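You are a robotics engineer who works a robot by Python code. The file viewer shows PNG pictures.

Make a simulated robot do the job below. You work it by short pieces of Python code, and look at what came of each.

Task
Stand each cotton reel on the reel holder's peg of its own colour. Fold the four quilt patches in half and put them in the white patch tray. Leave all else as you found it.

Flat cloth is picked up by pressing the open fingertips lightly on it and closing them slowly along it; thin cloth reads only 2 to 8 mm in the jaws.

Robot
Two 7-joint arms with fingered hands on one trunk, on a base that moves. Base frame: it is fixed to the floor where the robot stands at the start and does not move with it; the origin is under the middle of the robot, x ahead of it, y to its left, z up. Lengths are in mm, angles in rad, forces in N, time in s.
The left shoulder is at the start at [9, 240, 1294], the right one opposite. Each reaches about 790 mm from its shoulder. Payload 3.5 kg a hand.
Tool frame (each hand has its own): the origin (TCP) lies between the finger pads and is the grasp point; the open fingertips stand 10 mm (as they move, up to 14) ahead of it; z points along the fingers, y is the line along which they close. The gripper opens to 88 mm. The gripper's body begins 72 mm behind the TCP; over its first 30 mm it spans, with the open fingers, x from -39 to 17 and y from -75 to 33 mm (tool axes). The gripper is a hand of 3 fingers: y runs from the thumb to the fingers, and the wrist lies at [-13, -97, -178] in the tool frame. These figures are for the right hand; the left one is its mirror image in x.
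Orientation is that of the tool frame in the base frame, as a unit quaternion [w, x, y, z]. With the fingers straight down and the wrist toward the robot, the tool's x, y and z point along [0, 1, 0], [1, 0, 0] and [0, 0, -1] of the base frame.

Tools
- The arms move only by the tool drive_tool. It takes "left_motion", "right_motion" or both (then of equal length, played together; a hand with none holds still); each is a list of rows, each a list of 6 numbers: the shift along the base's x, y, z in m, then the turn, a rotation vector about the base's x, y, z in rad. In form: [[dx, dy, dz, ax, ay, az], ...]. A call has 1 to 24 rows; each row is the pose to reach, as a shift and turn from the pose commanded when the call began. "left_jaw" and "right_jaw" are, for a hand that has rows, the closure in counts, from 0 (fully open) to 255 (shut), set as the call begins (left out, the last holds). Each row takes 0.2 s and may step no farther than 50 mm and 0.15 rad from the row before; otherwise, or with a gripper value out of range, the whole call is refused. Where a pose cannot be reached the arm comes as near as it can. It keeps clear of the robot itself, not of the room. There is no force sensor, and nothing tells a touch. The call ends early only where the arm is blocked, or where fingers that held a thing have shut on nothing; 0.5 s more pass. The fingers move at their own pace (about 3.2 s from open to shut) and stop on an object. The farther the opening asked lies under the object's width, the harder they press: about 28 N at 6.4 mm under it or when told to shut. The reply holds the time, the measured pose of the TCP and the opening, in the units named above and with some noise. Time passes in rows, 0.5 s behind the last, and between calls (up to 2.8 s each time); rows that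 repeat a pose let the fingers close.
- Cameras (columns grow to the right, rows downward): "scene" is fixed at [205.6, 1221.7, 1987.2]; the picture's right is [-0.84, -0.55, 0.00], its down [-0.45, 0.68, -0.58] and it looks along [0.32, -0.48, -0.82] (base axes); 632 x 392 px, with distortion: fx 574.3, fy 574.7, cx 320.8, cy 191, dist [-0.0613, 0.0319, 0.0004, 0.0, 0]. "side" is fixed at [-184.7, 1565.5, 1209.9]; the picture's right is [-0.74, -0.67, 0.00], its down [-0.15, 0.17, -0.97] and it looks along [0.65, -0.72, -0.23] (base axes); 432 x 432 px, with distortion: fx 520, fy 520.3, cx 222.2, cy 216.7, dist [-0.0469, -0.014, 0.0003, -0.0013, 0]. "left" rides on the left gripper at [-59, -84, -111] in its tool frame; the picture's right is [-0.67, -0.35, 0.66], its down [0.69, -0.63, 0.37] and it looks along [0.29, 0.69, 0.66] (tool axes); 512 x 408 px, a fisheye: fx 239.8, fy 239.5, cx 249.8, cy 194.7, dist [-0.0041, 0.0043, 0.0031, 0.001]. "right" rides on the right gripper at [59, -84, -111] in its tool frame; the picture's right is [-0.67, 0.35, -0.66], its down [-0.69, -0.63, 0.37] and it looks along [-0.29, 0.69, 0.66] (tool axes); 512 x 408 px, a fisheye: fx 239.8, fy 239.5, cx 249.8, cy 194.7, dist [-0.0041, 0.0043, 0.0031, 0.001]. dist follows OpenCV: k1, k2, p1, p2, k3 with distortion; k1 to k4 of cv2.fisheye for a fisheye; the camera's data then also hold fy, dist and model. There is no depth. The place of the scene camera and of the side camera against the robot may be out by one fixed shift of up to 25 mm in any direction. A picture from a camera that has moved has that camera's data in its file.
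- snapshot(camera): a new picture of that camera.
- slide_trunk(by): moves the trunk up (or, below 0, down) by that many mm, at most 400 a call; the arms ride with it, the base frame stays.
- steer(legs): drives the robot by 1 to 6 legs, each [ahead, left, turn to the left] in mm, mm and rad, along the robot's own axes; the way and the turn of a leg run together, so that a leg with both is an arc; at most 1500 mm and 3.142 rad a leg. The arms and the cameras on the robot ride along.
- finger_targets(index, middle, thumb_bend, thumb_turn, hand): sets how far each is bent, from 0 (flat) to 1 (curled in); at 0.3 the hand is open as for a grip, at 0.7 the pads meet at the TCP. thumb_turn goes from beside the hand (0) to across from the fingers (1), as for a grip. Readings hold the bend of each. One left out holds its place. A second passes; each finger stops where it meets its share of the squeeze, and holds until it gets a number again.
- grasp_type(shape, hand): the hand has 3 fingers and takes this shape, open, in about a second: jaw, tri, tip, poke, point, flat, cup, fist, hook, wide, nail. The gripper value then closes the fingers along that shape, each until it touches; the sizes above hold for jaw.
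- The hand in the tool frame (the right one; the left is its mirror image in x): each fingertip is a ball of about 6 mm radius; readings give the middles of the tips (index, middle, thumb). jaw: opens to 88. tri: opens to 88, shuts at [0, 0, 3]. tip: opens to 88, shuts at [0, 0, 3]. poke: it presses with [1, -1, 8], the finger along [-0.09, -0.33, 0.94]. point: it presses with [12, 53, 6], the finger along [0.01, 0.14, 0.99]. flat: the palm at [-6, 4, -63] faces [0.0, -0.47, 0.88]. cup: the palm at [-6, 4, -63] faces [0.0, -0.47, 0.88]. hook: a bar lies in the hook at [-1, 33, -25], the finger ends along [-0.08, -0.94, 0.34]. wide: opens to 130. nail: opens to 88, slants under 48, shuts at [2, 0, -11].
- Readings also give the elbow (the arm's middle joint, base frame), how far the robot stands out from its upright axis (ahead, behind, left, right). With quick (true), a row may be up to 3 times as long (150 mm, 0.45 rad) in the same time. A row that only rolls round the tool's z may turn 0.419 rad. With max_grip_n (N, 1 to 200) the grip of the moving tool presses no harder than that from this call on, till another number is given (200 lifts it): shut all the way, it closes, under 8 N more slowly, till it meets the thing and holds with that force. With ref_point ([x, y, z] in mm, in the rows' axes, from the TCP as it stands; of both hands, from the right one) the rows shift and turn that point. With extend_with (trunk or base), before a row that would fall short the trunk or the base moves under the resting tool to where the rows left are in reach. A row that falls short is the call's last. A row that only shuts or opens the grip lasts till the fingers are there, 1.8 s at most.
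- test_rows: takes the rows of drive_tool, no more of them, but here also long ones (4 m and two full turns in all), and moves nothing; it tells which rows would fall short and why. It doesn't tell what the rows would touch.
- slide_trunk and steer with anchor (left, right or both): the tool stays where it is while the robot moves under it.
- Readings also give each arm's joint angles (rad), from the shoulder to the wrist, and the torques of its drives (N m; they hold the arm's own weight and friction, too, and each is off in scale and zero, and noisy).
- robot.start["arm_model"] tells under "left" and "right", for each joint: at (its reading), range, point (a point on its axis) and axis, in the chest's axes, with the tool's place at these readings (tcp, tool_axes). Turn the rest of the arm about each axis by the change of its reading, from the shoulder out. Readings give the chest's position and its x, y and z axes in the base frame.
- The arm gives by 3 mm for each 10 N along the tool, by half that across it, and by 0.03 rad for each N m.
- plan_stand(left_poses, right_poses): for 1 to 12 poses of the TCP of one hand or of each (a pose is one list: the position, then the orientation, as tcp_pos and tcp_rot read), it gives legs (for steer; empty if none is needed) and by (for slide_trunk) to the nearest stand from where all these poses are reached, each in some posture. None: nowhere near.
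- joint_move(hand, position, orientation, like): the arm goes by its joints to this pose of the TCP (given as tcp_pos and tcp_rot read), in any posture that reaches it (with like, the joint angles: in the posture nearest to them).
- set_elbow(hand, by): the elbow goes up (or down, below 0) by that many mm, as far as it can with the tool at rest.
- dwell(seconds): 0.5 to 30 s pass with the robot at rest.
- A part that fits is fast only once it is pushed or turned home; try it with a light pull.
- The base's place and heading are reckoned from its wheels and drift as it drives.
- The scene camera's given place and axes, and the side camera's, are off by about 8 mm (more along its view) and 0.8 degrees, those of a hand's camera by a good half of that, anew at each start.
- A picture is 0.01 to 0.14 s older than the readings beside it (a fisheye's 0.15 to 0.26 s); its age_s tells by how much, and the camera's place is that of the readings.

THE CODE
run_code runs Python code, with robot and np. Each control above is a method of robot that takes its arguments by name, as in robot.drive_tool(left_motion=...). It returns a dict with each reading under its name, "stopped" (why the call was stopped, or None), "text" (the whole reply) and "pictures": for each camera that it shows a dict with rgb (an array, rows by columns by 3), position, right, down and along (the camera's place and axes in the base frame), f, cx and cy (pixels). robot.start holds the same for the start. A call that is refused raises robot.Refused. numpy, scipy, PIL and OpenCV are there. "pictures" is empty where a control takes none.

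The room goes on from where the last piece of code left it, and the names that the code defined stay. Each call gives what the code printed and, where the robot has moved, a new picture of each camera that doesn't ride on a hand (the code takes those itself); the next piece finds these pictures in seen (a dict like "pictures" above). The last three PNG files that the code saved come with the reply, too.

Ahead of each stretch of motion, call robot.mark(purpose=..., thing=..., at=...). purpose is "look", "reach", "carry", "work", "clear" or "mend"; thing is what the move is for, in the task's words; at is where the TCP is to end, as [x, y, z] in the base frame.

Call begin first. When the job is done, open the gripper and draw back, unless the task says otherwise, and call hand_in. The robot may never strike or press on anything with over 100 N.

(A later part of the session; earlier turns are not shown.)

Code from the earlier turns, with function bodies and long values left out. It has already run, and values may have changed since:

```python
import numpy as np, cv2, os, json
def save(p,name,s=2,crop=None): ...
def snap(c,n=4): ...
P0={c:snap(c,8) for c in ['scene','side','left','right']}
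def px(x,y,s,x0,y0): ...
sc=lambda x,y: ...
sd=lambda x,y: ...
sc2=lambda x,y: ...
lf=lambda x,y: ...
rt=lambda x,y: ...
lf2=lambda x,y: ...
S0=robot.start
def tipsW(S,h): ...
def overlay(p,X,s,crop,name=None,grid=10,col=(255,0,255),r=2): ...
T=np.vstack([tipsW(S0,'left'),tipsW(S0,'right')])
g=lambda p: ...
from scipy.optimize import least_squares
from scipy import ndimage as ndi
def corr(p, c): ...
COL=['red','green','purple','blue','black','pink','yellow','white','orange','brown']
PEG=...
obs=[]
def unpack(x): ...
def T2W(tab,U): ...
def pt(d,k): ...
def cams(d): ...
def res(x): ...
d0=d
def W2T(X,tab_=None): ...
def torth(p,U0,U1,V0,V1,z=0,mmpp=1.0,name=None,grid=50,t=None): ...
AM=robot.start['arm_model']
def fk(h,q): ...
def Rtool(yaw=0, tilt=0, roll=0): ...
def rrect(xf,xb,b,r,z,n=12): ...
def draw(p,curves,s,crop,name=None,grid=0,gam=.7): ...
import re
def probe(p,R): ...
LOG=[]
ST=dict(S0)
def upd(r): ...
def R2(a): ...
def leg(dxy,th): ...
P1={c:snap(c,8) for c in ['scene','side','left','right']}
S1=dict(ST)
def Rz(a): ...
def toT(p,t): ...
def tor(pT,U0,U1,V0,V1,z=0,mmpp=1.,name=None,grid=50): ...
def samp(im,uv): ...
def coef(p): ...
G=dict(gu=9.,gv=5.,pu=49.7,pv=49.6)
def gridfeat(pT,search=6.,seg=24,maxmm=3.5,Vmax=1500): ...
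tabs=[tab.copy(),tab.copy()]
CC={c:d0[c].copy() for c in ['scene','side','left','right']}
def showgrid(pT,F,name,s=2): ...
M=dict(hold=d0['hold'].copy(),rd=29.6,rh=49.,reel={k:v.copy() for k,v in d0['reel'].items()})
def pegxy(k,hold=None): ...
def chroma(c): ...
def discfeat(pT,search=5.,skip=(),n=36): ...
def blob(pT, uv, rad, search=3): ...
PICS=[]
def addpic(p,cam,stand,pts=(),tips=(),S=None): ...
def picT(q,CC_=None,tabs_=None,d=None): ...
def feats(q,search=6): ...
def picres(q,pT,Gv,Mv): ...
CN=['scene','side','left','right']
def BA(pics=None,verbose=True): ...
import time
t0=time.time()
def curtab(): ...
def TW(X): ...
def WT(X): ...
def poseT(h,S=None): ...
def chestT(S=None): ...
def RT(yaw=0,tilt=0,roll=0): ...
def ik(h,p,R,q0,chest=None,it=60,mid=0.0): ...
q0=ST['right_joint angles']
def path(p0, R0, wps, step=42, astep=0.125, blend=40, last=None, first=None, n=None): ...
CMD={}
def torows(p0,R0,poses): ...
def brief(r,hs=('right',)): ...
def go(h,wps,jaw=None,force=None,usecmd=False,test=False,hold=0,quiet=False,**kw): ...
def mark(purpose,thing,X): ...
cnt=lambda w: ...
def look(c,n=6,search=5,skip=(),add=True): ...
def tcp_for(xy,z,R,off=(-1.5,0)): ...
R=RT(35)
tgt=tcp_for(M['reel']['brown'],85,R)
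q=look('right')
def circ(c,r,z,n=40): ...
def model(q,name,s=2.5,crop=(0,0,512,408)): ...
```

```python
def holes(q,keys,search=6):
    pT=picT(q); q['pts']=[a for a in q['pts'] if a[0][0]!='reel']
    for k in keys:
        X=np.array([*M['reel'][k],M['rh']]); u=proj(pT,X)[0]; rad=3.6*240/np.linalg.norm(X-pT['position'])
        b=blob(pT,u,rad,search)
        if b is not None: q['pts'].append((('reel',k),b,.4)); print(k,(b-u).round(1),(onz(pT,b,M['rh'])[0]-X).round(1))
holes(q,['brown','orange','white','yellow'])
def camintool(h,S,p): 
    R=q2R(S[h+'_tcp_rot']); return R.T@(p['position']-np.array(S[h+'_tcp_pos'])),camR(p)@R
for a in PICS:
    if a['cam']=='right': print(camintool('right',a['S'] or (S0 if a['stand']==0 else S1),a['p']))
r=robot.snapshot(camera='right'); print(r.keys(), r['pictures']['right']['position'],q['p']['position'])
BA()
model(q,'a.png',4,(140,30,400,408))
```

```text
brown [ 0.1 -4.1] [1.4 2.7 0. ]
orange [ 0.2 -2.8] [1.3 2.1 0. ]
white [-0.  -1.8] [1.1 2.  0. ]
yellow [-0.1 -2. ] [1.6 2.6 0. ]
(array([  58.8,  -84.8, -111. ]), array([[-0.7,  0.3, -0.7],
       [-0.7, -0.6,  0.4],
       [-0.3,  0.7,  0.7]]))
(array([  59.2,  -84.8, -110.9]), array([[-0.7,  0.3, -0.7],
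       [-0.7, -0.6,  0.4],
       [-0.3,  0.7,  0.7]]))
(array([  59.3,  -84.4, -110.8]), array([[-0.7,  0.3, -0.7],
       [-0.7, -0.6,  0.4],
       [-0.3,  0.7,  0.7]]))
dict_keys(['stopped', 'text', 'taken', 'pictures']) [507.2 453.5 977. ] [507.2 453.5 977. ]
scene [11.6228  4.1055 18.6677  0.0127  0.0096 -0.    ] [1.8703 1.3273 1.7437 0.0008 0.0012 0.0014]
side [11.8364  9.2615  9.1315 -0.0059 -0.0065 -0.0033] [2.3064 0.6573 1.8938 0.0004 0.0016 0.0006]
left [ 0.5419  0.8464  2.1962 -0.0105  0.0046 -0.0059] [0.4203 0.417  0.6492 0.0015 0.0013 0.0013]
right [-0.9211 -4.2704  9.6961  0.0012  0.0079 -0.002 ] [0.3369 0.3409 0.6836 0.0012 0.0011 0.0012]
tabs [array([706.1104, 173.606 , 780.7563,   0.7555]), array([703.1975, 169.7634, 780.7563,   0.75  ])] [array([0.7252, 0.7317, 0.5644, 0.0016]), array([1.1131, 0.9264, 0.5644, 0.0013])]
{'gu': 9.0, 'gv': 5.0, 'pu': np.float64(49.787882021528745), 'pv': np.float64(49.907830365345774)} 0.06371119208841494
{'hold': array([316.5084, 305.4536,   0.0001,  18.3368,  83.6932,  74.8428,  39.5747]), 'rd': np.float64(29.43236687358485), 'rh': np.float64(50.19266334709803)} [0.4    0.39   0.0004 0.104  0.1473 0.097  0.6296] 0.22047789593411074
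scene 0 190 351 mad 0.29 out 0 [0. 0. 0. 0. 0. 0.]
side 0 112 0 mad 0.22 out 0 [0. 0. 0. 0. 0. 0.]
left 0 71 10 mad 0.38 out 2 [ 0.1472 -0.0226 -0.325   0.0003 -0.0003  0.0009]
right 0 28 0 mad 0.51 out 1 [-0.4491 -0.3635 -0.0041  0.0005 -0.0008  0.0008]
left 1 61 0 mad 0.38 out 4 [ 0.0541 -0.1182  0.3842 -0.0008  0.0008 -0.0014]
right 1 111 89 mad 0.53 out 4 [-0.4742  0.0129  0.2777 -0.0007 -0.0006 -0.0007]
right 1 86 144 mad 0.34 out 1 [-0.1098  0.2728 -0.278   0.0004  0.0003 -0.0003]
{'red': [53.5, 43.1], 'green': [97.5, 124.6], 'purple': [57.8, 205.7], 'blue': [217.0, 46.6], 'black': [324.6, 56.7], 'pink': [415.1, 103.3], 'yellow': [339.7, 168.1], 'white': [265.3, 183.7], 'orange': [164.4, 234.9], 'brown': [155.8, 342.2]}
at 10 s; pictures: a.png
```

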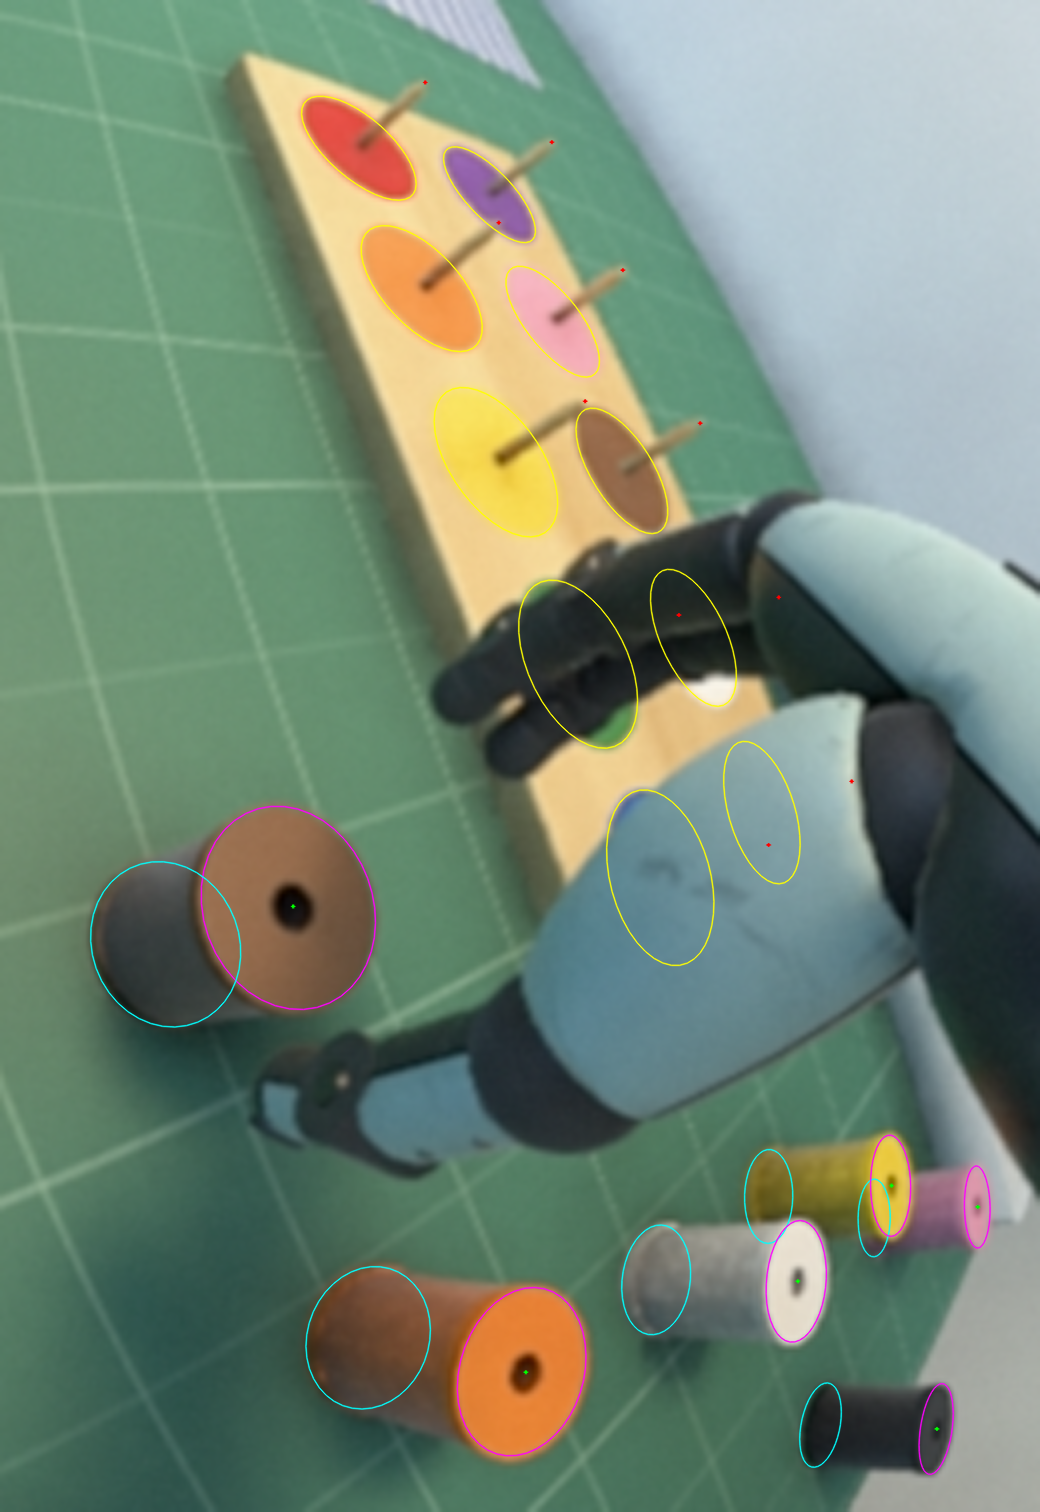

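```python
R=RT(35); tgt=tcp_for(M['reel']['brown'],33,R)
mark('reach','brown cotton reel',tgt)
go('right',[(tgt,R)],last=8)
go('right',[],jaw=255,force=10,hold=1,usecmd=True)
print(ST['right_fingertips'])
q=look('right'); holes(q,['brown','orange','white','yellow'])
model(q,'a.png',4,(120,100,400,408))
```

```text
t=11.0 stopped=None
 right [155.4 343.1  32.8] err [ 0.4 -0.3 -0.2] 0.007 w=62.6 elbow [-162.  128.  213.] q=[-0.14, 0.88, -0.15, 2.16, 1.12, -1.17, 0.33]
  !! right joints allow a turn about the tool's z of: [1.745, -4.538]
t=13.0 stopped=None
 right [154.9 342.7  32.4] err [-0.1 -0.7 -0.6] 0.007 w=30.6 elbow [-163.  129.  213.] q=[-0.14, 0.88, -0.15, 2.16, 1.12, -1.17, 0.32]
  !! right joints allow a turn about the tool's z of: [1.745, -4.538]
[[4.9, 19.8, 2.9], [-8.8, 20.0, 2.9], [-0.5, -24.2, 2.5]]
brown [-1.5  2.2] [-1.7 -0.8 -0. ]
orange [-0.7 -0.4] [-0.5  0.9  0. ]
white [-0.6 -0.2] [-1.6  1.5  0. ]
at 13 s; pictures: scene, side, a.png
```

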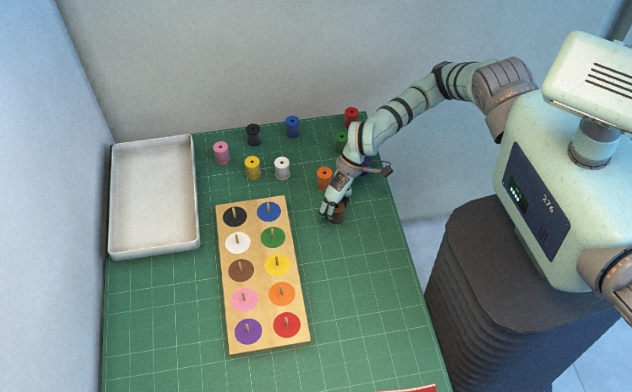

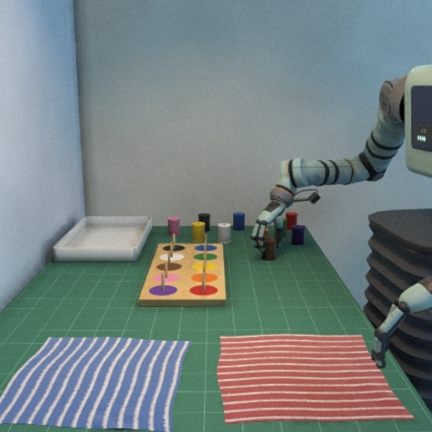

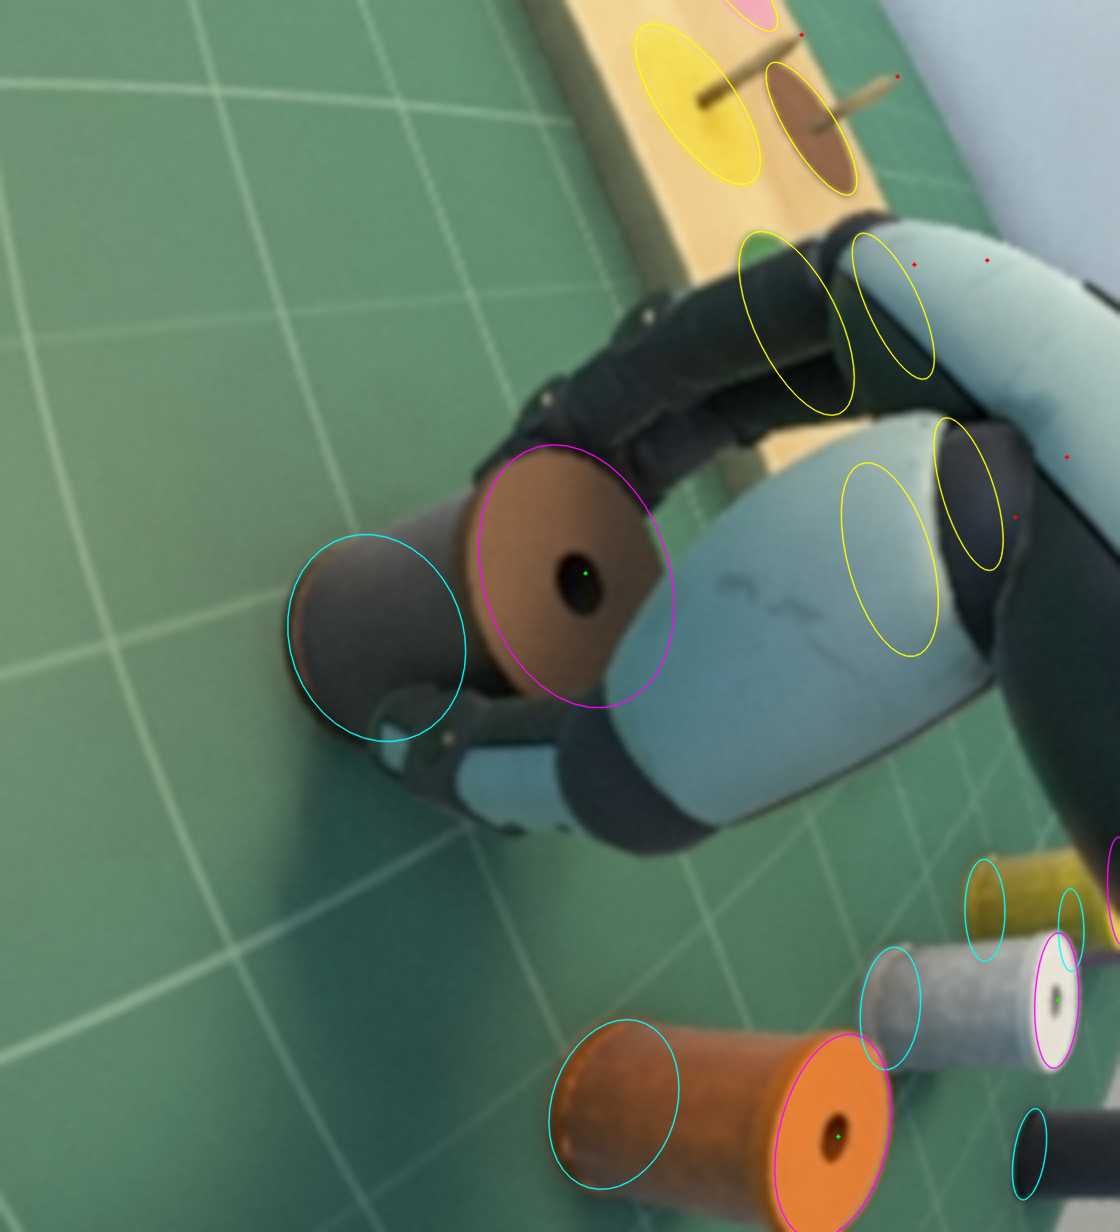

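```python
q['pts']=[a for a in q['pts'] if a[0][1]!='brown']; BA(verbose=False)
def refine(q,search=4):
    # pose of this picture's camera against the mat and the holder
    for it in range(2):
        f=lambda d: np.r_[(lambda r:r/(1+(r/2.)**2)**.35)(picres(q,picT(q,d=d),G,M)),d/[.8,.8,.8,.003,.003,.003]]
        q['d']=least_squares(f,q['d'],x_scale='jac').x
        if it==0: feats(q,3)
    return picT(q)
def toolT(q,h='right'):
    # true tool pose in the table frame, from the refined camera pose
    c0=corr(q['p'],CC[q['cam']]); pT=picT(q); Rt=q2R(q['S'][h+'_tcp_rot'])
    o=Rt.T@(c0['position']-np.array(q['S'][h+'_tcp_pos'])); Rc=camR(c0)@Rt
    R=camR(pT).T@Rc; return pT['position']-R@o,R
def edgefit(pT,c,R,r,angs,search=3.,sign=0):
    # circle of radius r about c in the plane of R's x,y; returns shift of the centre in that plane
    im=coef(pT); E=[];D=[];U=[]
    for a in angs:
        e=R[:,0]*np.cos(a)+R[:,1]*np.sin(a); o=np.arange(-search-1.5,search+1.51,.125)
        S=samp(im,proj(pT,c+np.outer(r+o,e)))
        g3=ndi.gaussian_filter1d(S,4,axis=0,order=1); gd=(np.linalg.norm(g3,axis=1) if sign==0 else sign*g3.sum(1))[12:-12]; b=np.argmax(gd)
        if b in(0,len(gd)-1) or gd[b]<.25: continue
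        E.append([np.cos(a),np.sin(a)]); D.append(o[12+b]); U.append(c+(r+o[12+b])*e)
    return np.array(E),np.array(D),np.array(U)
def inhand(q,guess,show=None,h='right'):
    # guess: top centre in tool frame (z is trusted)
    pT=picT(q); p,R=toolT(q,h); top=p+R@guess; n=R[:,2]
    b=blob(pT,proj(pT,top)[0],4.2*240/np.linalg.norm(top-pT['position']),8)
    rr=ray(pT,b)[0]; top=pT['position']+rr*((top-pT['position'])@n)/(rr@n)
    for it in range(2):
        E,D,U1=edgefit(pT,top,R,4.1,np.linspace(0,2*np.pi,24,endpoint=False),1.5,1)
        s=least_squares(lambda x:E@x[:2]+x[2]-D,np.zeros(3),loss='cauchy',f_scale=.15); top=top+R[:,:2]@s.x[:2]; rhole=4.1+s.x[2]
    bot=top+n*M['rh']; v=R.T@(pT['position']-bot); a0=np.arctan2(v[1],v[0]); 
    for it in range(2):
        E,D,U2=edgefit(pT,bot,R,18.4,a0+np.radians(np.linspace(-42,72,30)),3 if it==0 else 1.5)
        s=least_squares(lambda x:E@x-D,np.zeros(2),loss='cauchy',f_scale=.2); bot=bot+R[:,:2]@s.x
    tt,bt=R.T@(top-p),R.T@(bot-p)
    print(' in hand: top',tt.round(2),'hole r %.2f'%rhole,'bottom',bt.round(2),'n',len(D),'mad %.2f'%np.median(np.abs(s.fun)))
    if show:
        cr=lambda c,r:np.array([c+r*(R[:,0]*np.cos(a)+R[:,1]*np.sin(a)) for a in np.linspace(0,2*np.pi,41)])
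        u=proj(pT,(top+bot)/2)[0]
        cv=[cr(top,18.4),cr(bot,18.4),cr(top,rhole),cr(bot,rhole)]+[np.array([x]) for x in U2]
        draw(pT,cv,6,(u[0]-85,u[1]-65,u[0]+75,u[1]+65),show,gam=.7)
    return tt,bt,top,bot
p,R=toolT(q); print(p,poseT('right')[0],q['d'])
gs=R.T@(np.array([*M['reel']['brown'],M['rh']])-p); print(gs)
tt,bt,top,bot=inhand(q,gs,'a.png')
Rp=RT(10); PEGTOP=M['hold'][3]+M['hold'][6]
hov=np.array([*pegxy('brown'),PEGTOP+6])-Rp@bt
mark('carry','brown cotton reel',hov)
go('right',[(np.r_[p[:2],112],R),(hov+[0,0,15],Rp),(hov,Rp)],blend=[35,14],last=7)
q=look('right',skip=['brown']); refine(q); p,R=toolT(q); print(p,poseT('right')[0],q['d'],len(q['g']),len(q['dc']))
tt,bt,top,bot=inhand(q,tt,'b.png'); print('bottom - peg',bot[:2]-pegxy('brown'),bot[2]-PEGTOP,'top - peg',top[:2]-pegxy('brown'))
model(q,'c.png')
```

```text
[154.6 342.8  33. ] [154.8 342.8  32.5] [ 0.2 -0.1 -0.5  0.  -0.  -0. ]
[ -1.1   0.6 -17.1]
 in hand: top [ -1.1  -1.1 -17.1] hole r 4.47 bottom [-1.1 -1.1 33. ] n 30 mad 0.11
t=16.3 stopped=None
 right [401.1 455.9  96.9] err [ 0.1 -0.7  0. ] 0.003 w=28.9 elbow [ 71. 269. 223.] q=[0.76, 0.56, -0.44, 1.46, 0.91, -1.48, 0.92]
  !! right joints allow a turn about the tool's z of: [1.745, -1.571]
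[400.5 458.7  97.9] [401.1 455.9  96.9] [-1.3 -2.3 -1.5 -0.  -0.  -0. ] 78 213
 in hand: top [ -1.2  -1.6 -17.1] hole r 4.48 bottom [-1.  -1.7 33. ] n 12 mad 0.12
bottom - peg [-1.1  2.2] 6.952399063071539 top - peg [-1.1  2.1]
at 16 s; pictures: scene, side, a.png, b.png, c.png
```

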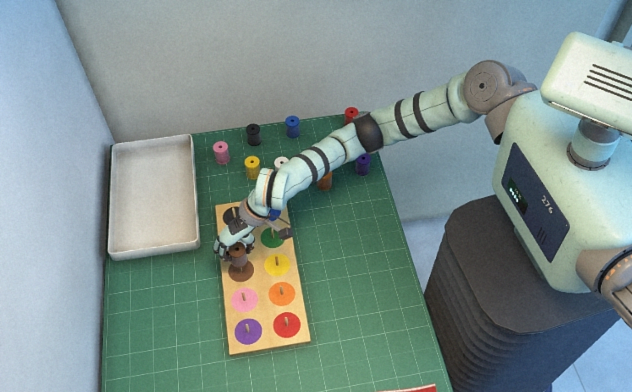

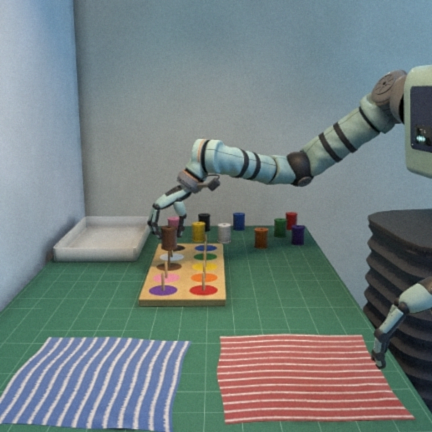

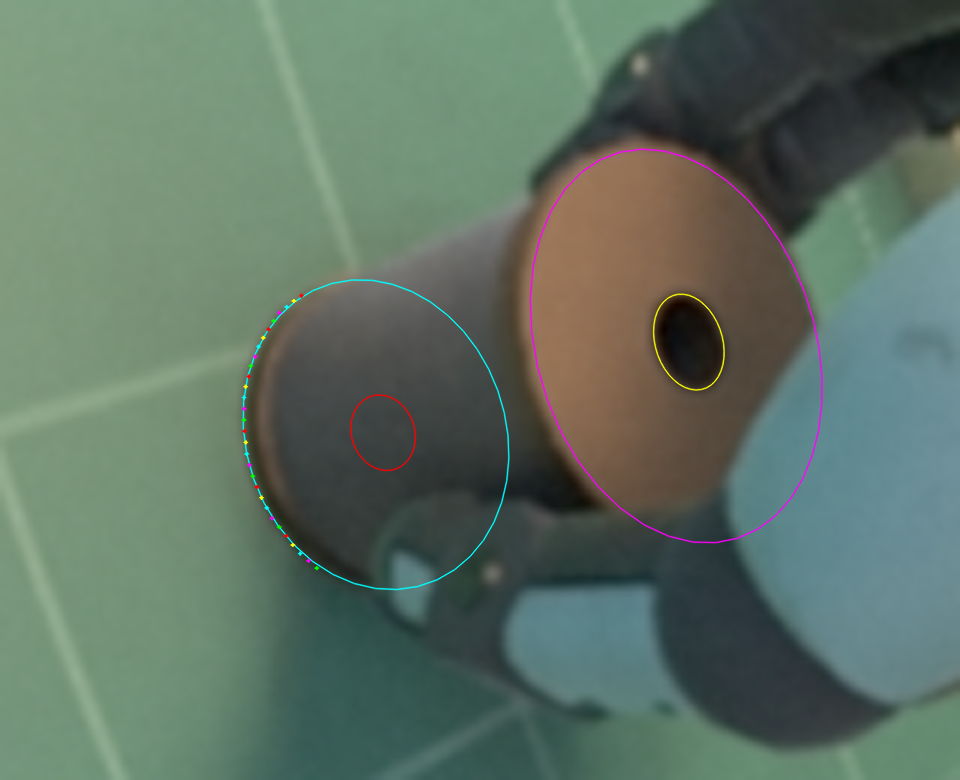

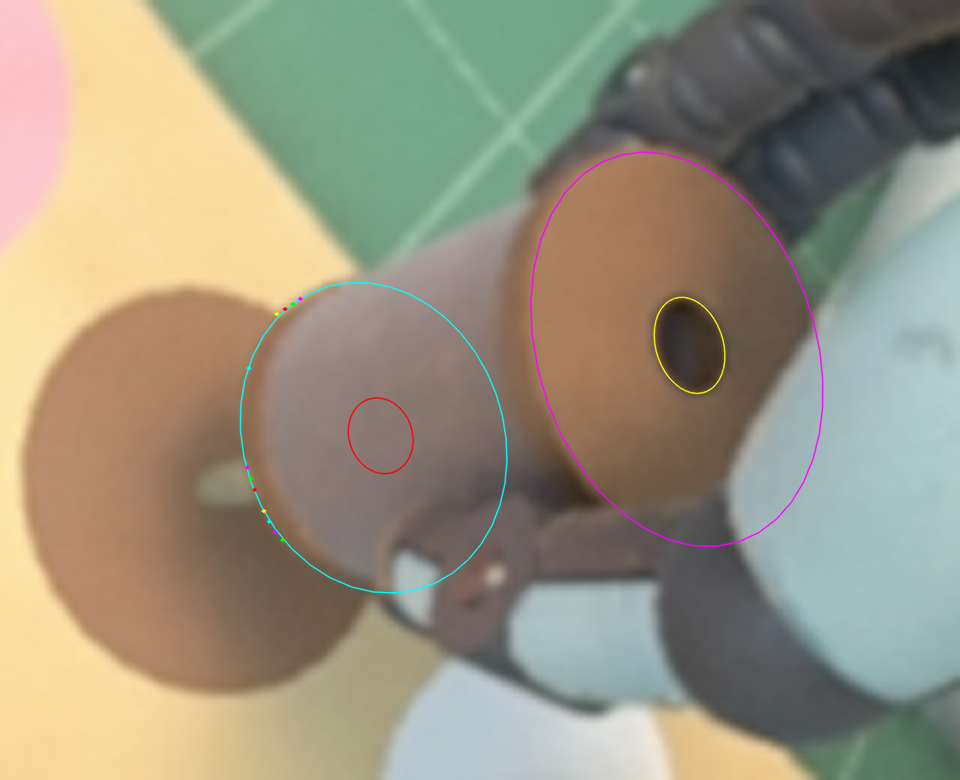

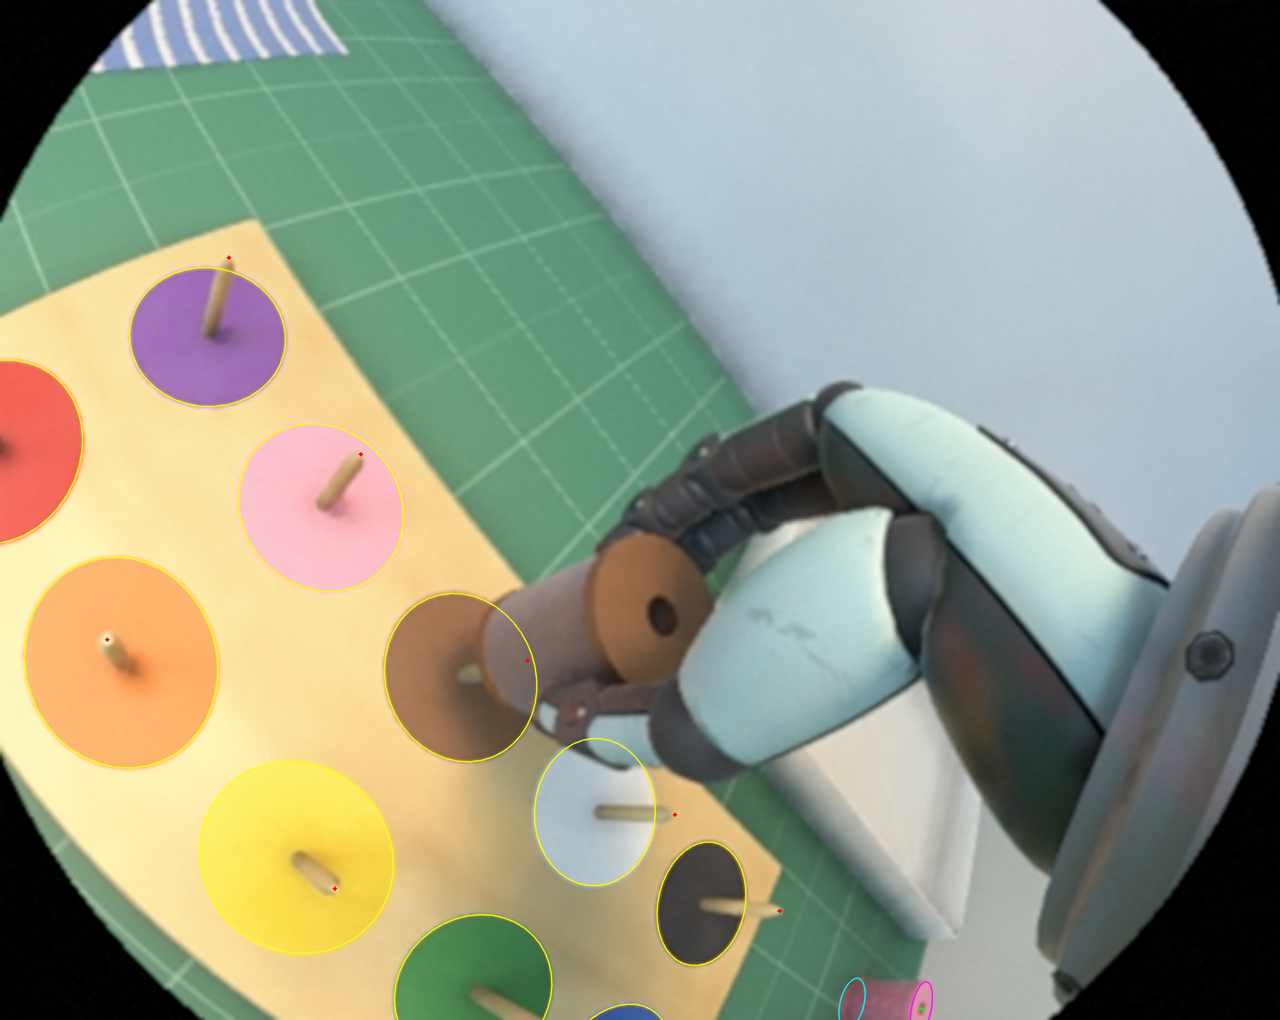

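```python
BA()
p,R=toolT(q); print(p,poseT('right')[0])
tt,bt,top,bot=inhand(q,tt); print('bottom - peg',bot[:2]-pegxy('brown'),bot[2]-PEGTOP,'top - peg',top[:2]-pegxy('brown'))
print(Rot.from_matrix(R@Rp.T).as_rotvec()*1000, Rot.from_matrix(poseT('right')[1]@Rp.T).as_rotvec()*1000)
draw(picT(q),[np.array([[*pegxy(k),M['hold'][3]],[*pegxy(k),M['hold'][3]+M['hold'][6]]]) for k in COL],4,(0,80,330,408),'a.png',gam=1.3);
```

```text
scene [ 9.6671  2.9271 17.4044  0.0121  0.0107  0.0012] [1.7649 1.2346 1.4187 0.0008 0.0011 0.0013]
side [ 9.3541  8.8898  8.1592 -0.006  -0.005  -0.0029] [2.152  0.6196 1.5652 0.0004 0.0015 0.0006]
left [ 0.3139  1.0548  2.2358 -0.0092  0.0051 -0.0047] [0.4116 0.4088 0.6457 0.0014 0.0013 0.0013]
right [-1.2361 -4.5788  8.4778 -0.0005  0.0087 -0.0008] [0.3016 0.3055 0.6199 0.0009 0.0008 0.0009]
tabs [array([706.0858, 173.2692, 780.7898,   0.754 ]), array([702.0292, 168.1097, 780.7898,   0.7478])] [array([0.6476, 0.7099, 0.5047, 0.0015]), array([0.8165, 0.6792, 0.5047, 0.001 ])]
{'gu': 9.0, 'gv': 5.0, 'pu': np.float64(49.84156032571052), 'pv': np.float64(49.94725826878339)} 0.0488307447886296
{'hold': array([316.7477, 305.7773,  -0.0003,  18.3162,  83.7469,  74.8407,  39.6439]), 'rd': np.float64(29.578438739728345), 'rh': np.float64(50.211726174822395)} [0.3075 0.3066 0.0003 0.0734 0.0982 0.0755 0.6304] 0.19862818718284914
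scene 0 190 351 mad 0.29 out 0 [0. 0. 0. 0. 0. 0.]
side 0 112 0 mad 0.23 out 0 [0. 0. 0. 0. 0. 0.]
left 0 71 10 mad 0.38 out 2 [ 0.031   0.0692 -0.4139  0.     -0.0006  0.0008]
right 0 28 0 mad 0.5 out 1 [-0.4077 -0.2848  0.1404  0.0003 -0.0004  0.0005]
left 1 61 0 mad 0.35 out 4 [-0.0982 -0.2297  0.47   -0.0004  0.0007 -0.0012]
right 1 111 89 mad 0.61 out 4 [-0.1292  0.3425  1.0897 -0.0007 -0.0005 -0.0004]
right 1 86 144 mad 0.4 out 1 [-0.2893  0.8172 -0.0536  0.0002 -0.     -0.0001]
right 1 62 90 mad 0.41 out 5 [ 0.0083  0.3877 -0.4448 -0.     -0.0002  0.0002]
right 1 78 213 mad 0.4 out 0 [-0.5945 -1.1456 -0.8692 -0.0001 -0.0006 -0.0001]
{'red': [53.6, 43.1], 'green': [97.6, 124.7], 'purple': [57.9, 205.9], 'blue': [217.2, 46.6], 'black': [324.9, 56.6], 'pink': [415.4, 103.4], 'yellow': [340.0, 168.2], 'white': [265.5, 183.9], 'orange': [164.6, 235.1], 'brown': [156.0, 342.5]}
[401.7 458.6  97.4] [402.1 457.1  96.8]
 in hand: top [ -1.   -1.9 -17.1] hole r 4.51 bottom [-2.5 -0.6 33.1] n 28 mad 0.13
bottom - peg [1.1 0.5] 6.4164014245952785 top - peg [-0.6  1.8]
[-0.6 -2.2  3.3] [-0.8 -2.7  3.1]
at 16 s; pictures: a.png
```

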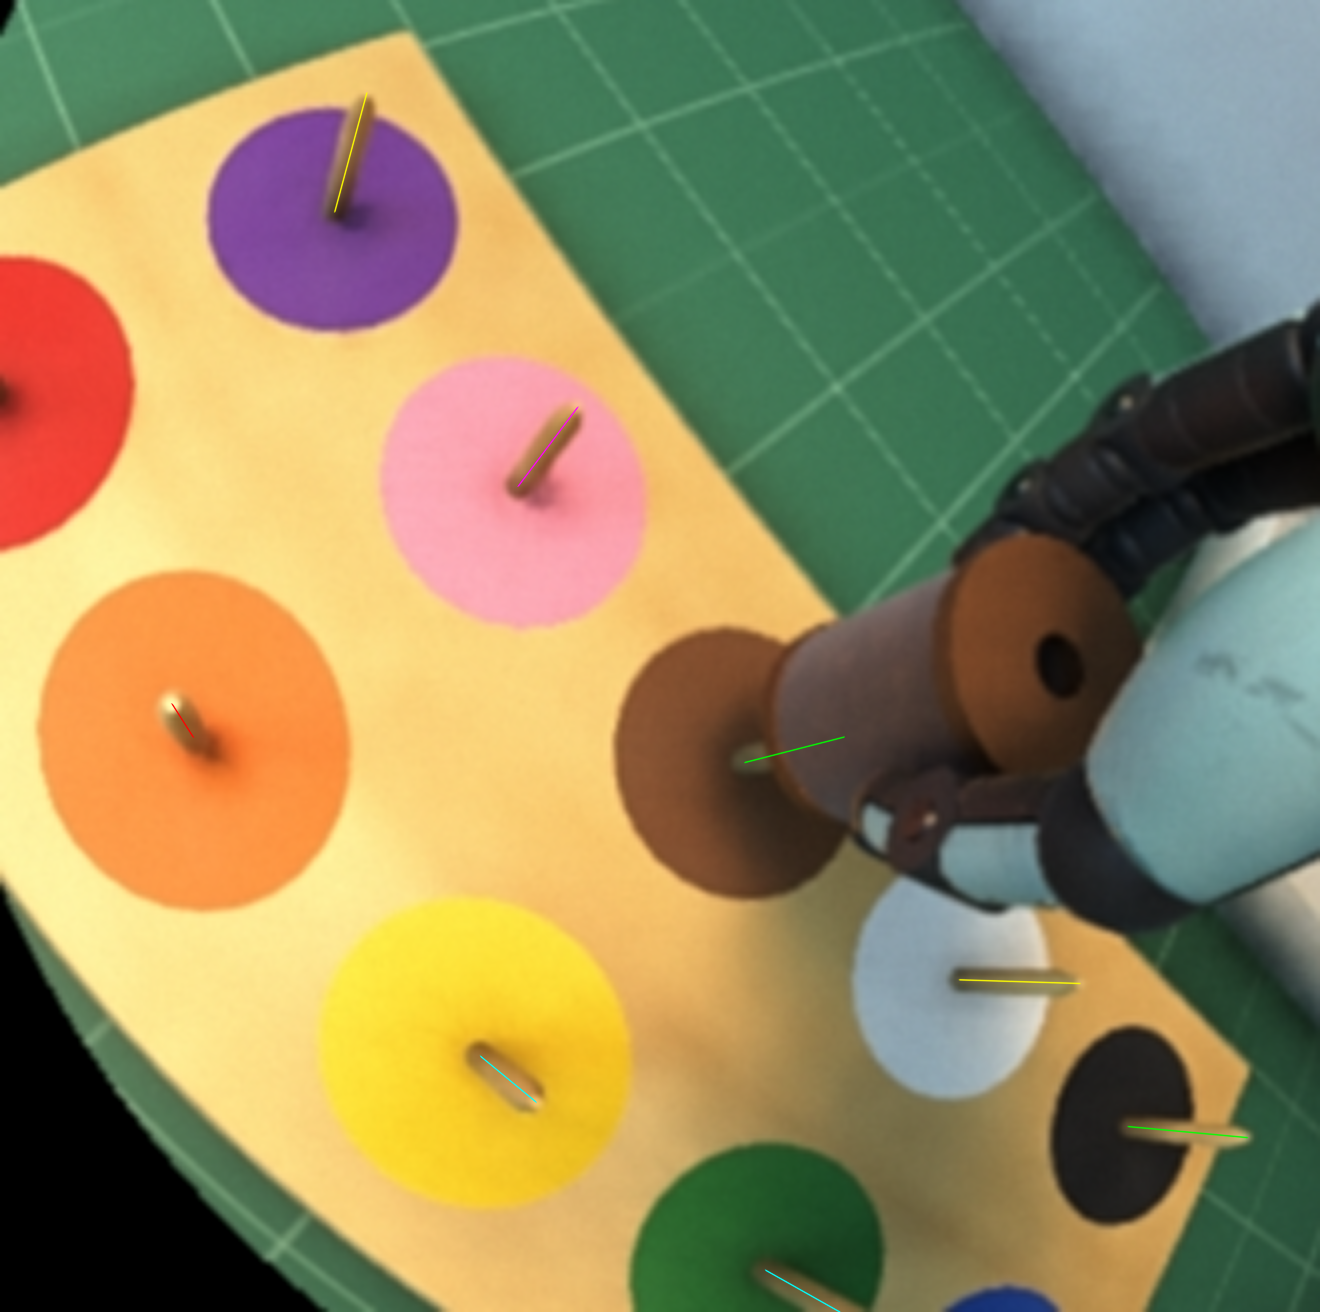

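```python
q2=look('right',skip=['brown'],add=False); q2['d']=q['d'].copy(); refine(q2); print(toolT(q2)[0],toolT(q)[0],q2['p']['position']-q['p']['position'],q2['p']['age_s'])
tt,bt,top,bot=inhand(q2,tt); e=top[:2]-pegxy('brown'); print(e,top[2])
p0,R0=CMD['right']; dz=top[2]-M['rh']-M['hold'][3]
end=p0+np.r_[-e,-dz+0.3]
mark('carry','brown cotton reel',end)
go('right',[(p0+np.r_[-e,-3],R0),(end,R0)],usecmd=True,blend=2,first=4,step=12,last=5)
q=look('right',skip=['brown'],add=False); refine(q); tt2,bt2,top,bot=inhand(q,tt,'a.png'); print(top-np.r_[pegxy('brown'),M['hold'][3]+M['rh']]); print(ST['right_joint torques'],LOG[-2]['right_joint torques'])
```

```text
[401.7 458.6  97.4] [401.7 458.6  97.4] [0. 0. 0.] 0.192
 in hand: top [ -1.   -2.  -17.1] hole r 4.52 bottom [-2.4 -0.5 33.1] n 28 mad 0.10
[-0.6  1.8] 114.51174004328435
t=18.0 stopped=None
 right [403.2 455.5  51.5] err [1.6 0.8 0.3] 0.004 w=28.9 elbow [ 64. 275. 212.] q=[0.73, 0.53, -0.47, 1.36, 0.82, -1.33, 0.86]
  !! right joints allow a turn about the tool's z of: [1.571, -1.396]
 in hand: top [ -1.4  -2.  -17.1] hole r 4.54 bottom [-1.  -2.5 33.1] n 30 mad 0.14
[ 0.1 -1.9  0.3]
[12.18, 4.38, 4.17, 4.06, -0.16, 0.24, -0.02] [12.26, 5.16, 4.69, 4.11, -0.08, 0.2, 0.04]
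at 18 s; pictures: scene, side, a.png
```

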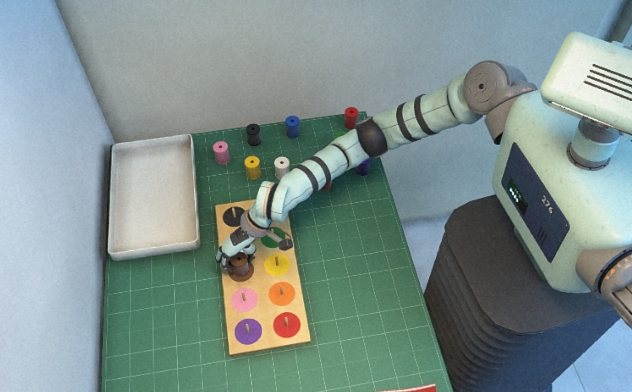

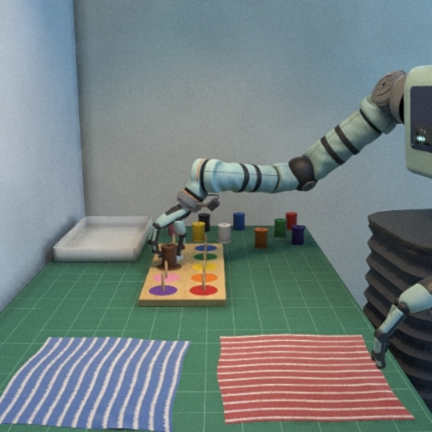

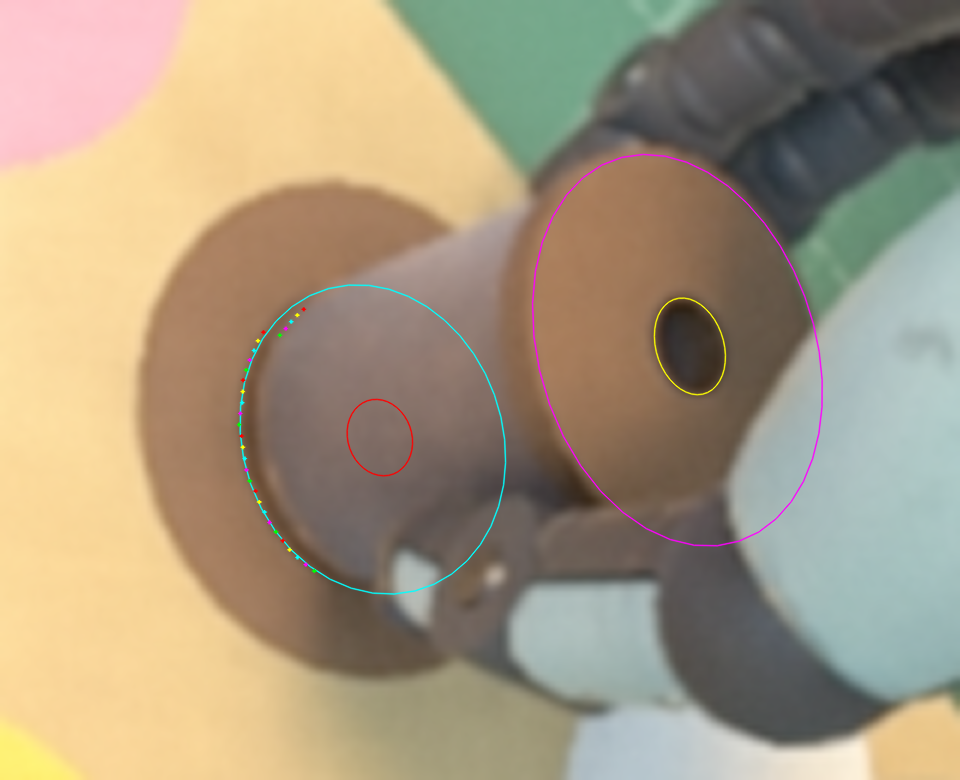

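```python
hoverpic=PICS[-1]; PICS[-1]=q; BA(verbose=False); print(tabs[-1],[a['d'][:3] for a in PICS[-4:]], CC['right'][:3],M['hold'])
DONE=['brown']; YAWR=dict(orange=30,purple=35,green=25,red=20,blue=10,white=10,yellow=5,black=-5,pink=-15)
YAWP=dict(white=5,black=0,pink=10,purple=15,yellow=10,green=10,blue=10,orange=15,red=15)
def release_and_pick(k):
    p0,R0=CMD['right']; R=RT(YAWR[k]); tgt=tcp_for(M['reel'][k],33,R,(-1.3,-1.2))
    mark('clear',DONE[-1]+' cotton reel',np.r_[p0[:2],100])
    go('right',[],jaw=cnt(58),hold=1,usecmd=True,quiet=True)
    mark('reach',k+' cotton reel',tgt)
    go('right',[(np.r_[p0[:2],112],R0),(np.r_[tgt[:2],105],R),(tgt,R)],usecmd=True,blend=[28,28],last=7,quiet=True)
    e=poseT('right')[0]-tgt; print(k,'arrived',e.round(1))
    assert not ST['stopped'] and np.linalg.norm(e)<4
    go('right',[],jaw=255,force=10,hold=1,usecmd=True)
    q=look('right',skip=DONE,add=False); refine(q); p,R=toolT(q); print(' seen-told',(p-poseT('right')[0]).round(1),len(q['g']),len(q['dc']))
    p,R=poseT('right'); gs=R.T@(np.array([*M['reel'][k],M['rh']])-p)
    tt,bt,top,bot=inhand(q,gs,'a.png')
    return q,tt,bt
q,tt,bt=release_and_pick('white')
```

```text
[703.1 168.9 780.6   0.7] [array([-0.4,  0.1,  0.8]), array([-0.1,  0.6,  0.1]), array([ 0.2,  0.2, -0.3]), array([-0.4, -0.4, -0.7])] [-1.  -4.4  9.1] [316.7 305.8  -0.   18.3  83.7  74.8  39.6]
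white arrived [ 0.4 -0.1  0.7]
t=24.7 stopped=None
 right [266.8 185.8  33.5] err [0.3 0.4 0.5] 0.003 w=28.6 elbow [-113.  121.  228.] q=[0.03, 0.94, 0.01, 1.67, 1.21, -1.08, 0.33]
  !! right joints allow a turn about the tool's z of: [2.967, -4.189]
 seen-told [-0.3  0.4  0.5] 30 136
 in hand: top [ -2.2  -3.4 -16.7] hole r 4.46 bottom [-1.2 -2.5 33.5] n 30 mad 0.37
at 25 s; pictures: scene, side, a.png
```

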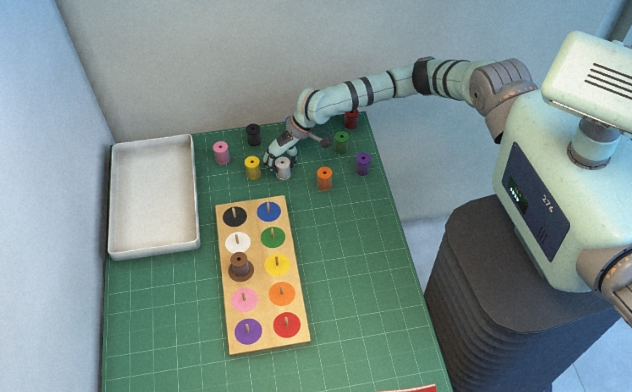

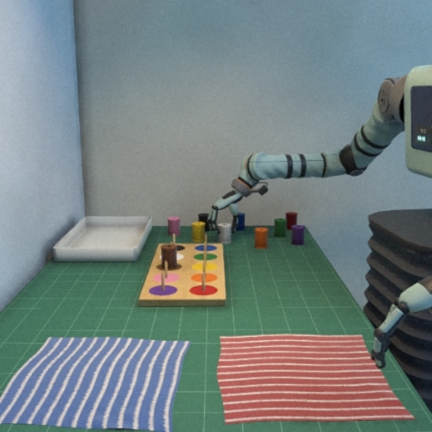

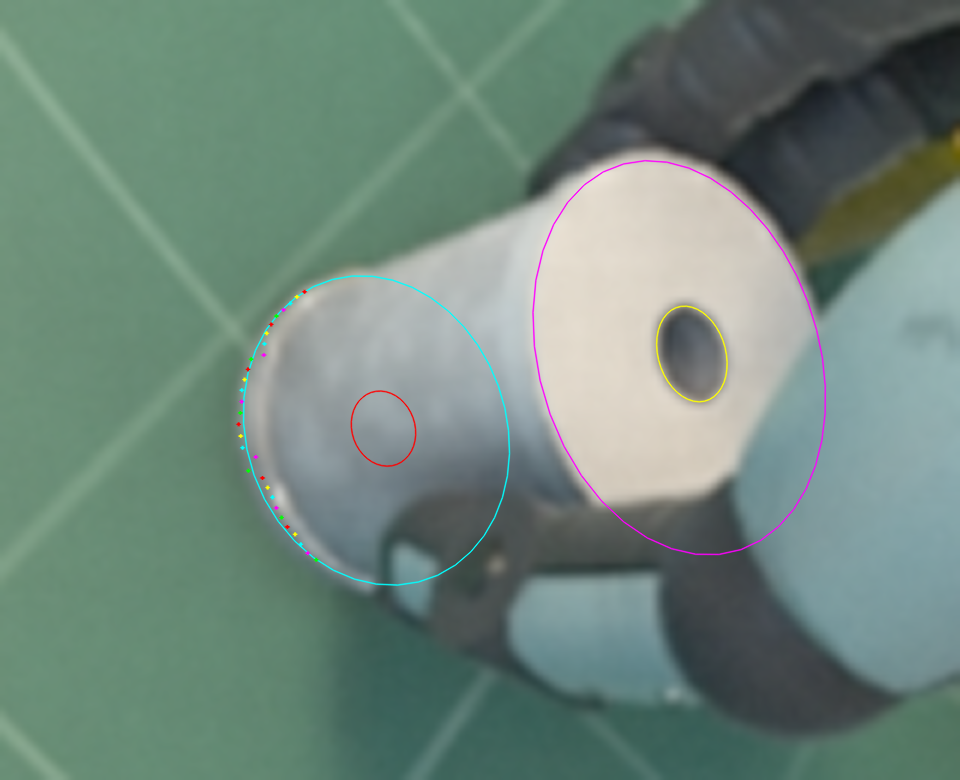

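```python
PEGTOP=M['hold'][3]+M['hold'][6]
def carry_place(k,tt):
    p,R=poseT('right'); bt=tt+R.T@np.array([0,0,-M['rh']])
    Rp=RT(YAWP[k]); hov=np.array([*pegxy(k),PEGTOP+5])-Rp@bt
    mark('carry',k+' cotton reel',hov-[0,0,45])
    p0,R0=CMD['right']
    go('right',[(np.r_[p0[:2],120],R0),(hov+[0,0,21],Rp),(hov,Rp)],usecmd=True,blend=[25,16],last=3.5,quiet=True)
    assert not ST['stopped'] and ST['right_gripper_width']>25
    q=look('right',skip=DONE+[k],add=False); refine(q); t2,b2,top,bot=inhand(q,tt,'b.png')
    bt=bt+(t2-tt); assert np.linalg.norm(t2-tt)<2.5,'shifted in hand'
    p,R=poseT('right'); ps,Rs=toolT(q)
    e_t=(p+R@bt)[:2]-pegxy(k); e_s=(ps+Rs@bt)[:2]-pegxy(k); print(' offset told',e_t.round(1),'seen',e_s.round(1),'z',(p+R@bt)[2].round(1),(ps+Rs@bt)[2].round(1))
    assert np.linalg.norm(e_t-e_s)<3.5
    e=.5*(e_t+e_s); p0,R0=CMD['right']; dz=(p+R@bt)[2]-M['hold'][3]
    end=p0+np.r_[-e,-dz-.2]
    go('right',[(p0+np.r_[-e,-3],R0),(end,R0)],usecmd=True,blend=2,first=4,step=12,last=5)
    q=look('right',skip=DONE+[k],add=False); refine(q); t3,b3,top,bot=inhand(q,t2,'c.png')
    print(' seated: top - ideal',(top-np.r_[pegxy(k),M['hold'][3]+M['rh']]).round(1),'moved in hand',(t3-t2).round(1),'seen-told',(toolT(q)[0]-poseT('right')[0]).round(1))
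    assert np.linalg.norm(t3-t2)<2.5,'pushed in hand'
    DONE.append(k); return q
q=carry_place('white',tt)
```

```text
in hand: top [ -3.3  -3.4 -16.7] hole r 4.44 bottom [-1.3 -3.5 33.5] n 28 mad 0.10
 offset told [ 0.9 -1.1] seen [-0.3  0.8] z 63.3 64.0
t=29.8 stopped=None
 right [403.7 383.4  51.6] err [0.2 0.1 0.3] 0.002 w=28.2 elbow [ 48. 238. 217.] q=[0.66, 0.64, -0.41, 1.38, 0.87, -1.3, 0.85]
  !! right joints allow a turn about the tool's z of: [1.745, -1.396]
 in hand: top [ -2.9  -3.4 -16.7] hole r 4.42 bottom [-3.6 -1.2 33.5] n 30 mad 0.06
 seated: top - ideal [-0.3  0.6  3.1] moved in hand [0.4 0.1 0. ] seen-told [-0.4  1.   3.3]
at 30 s; pictures: scene, side, b.png, c.png
```

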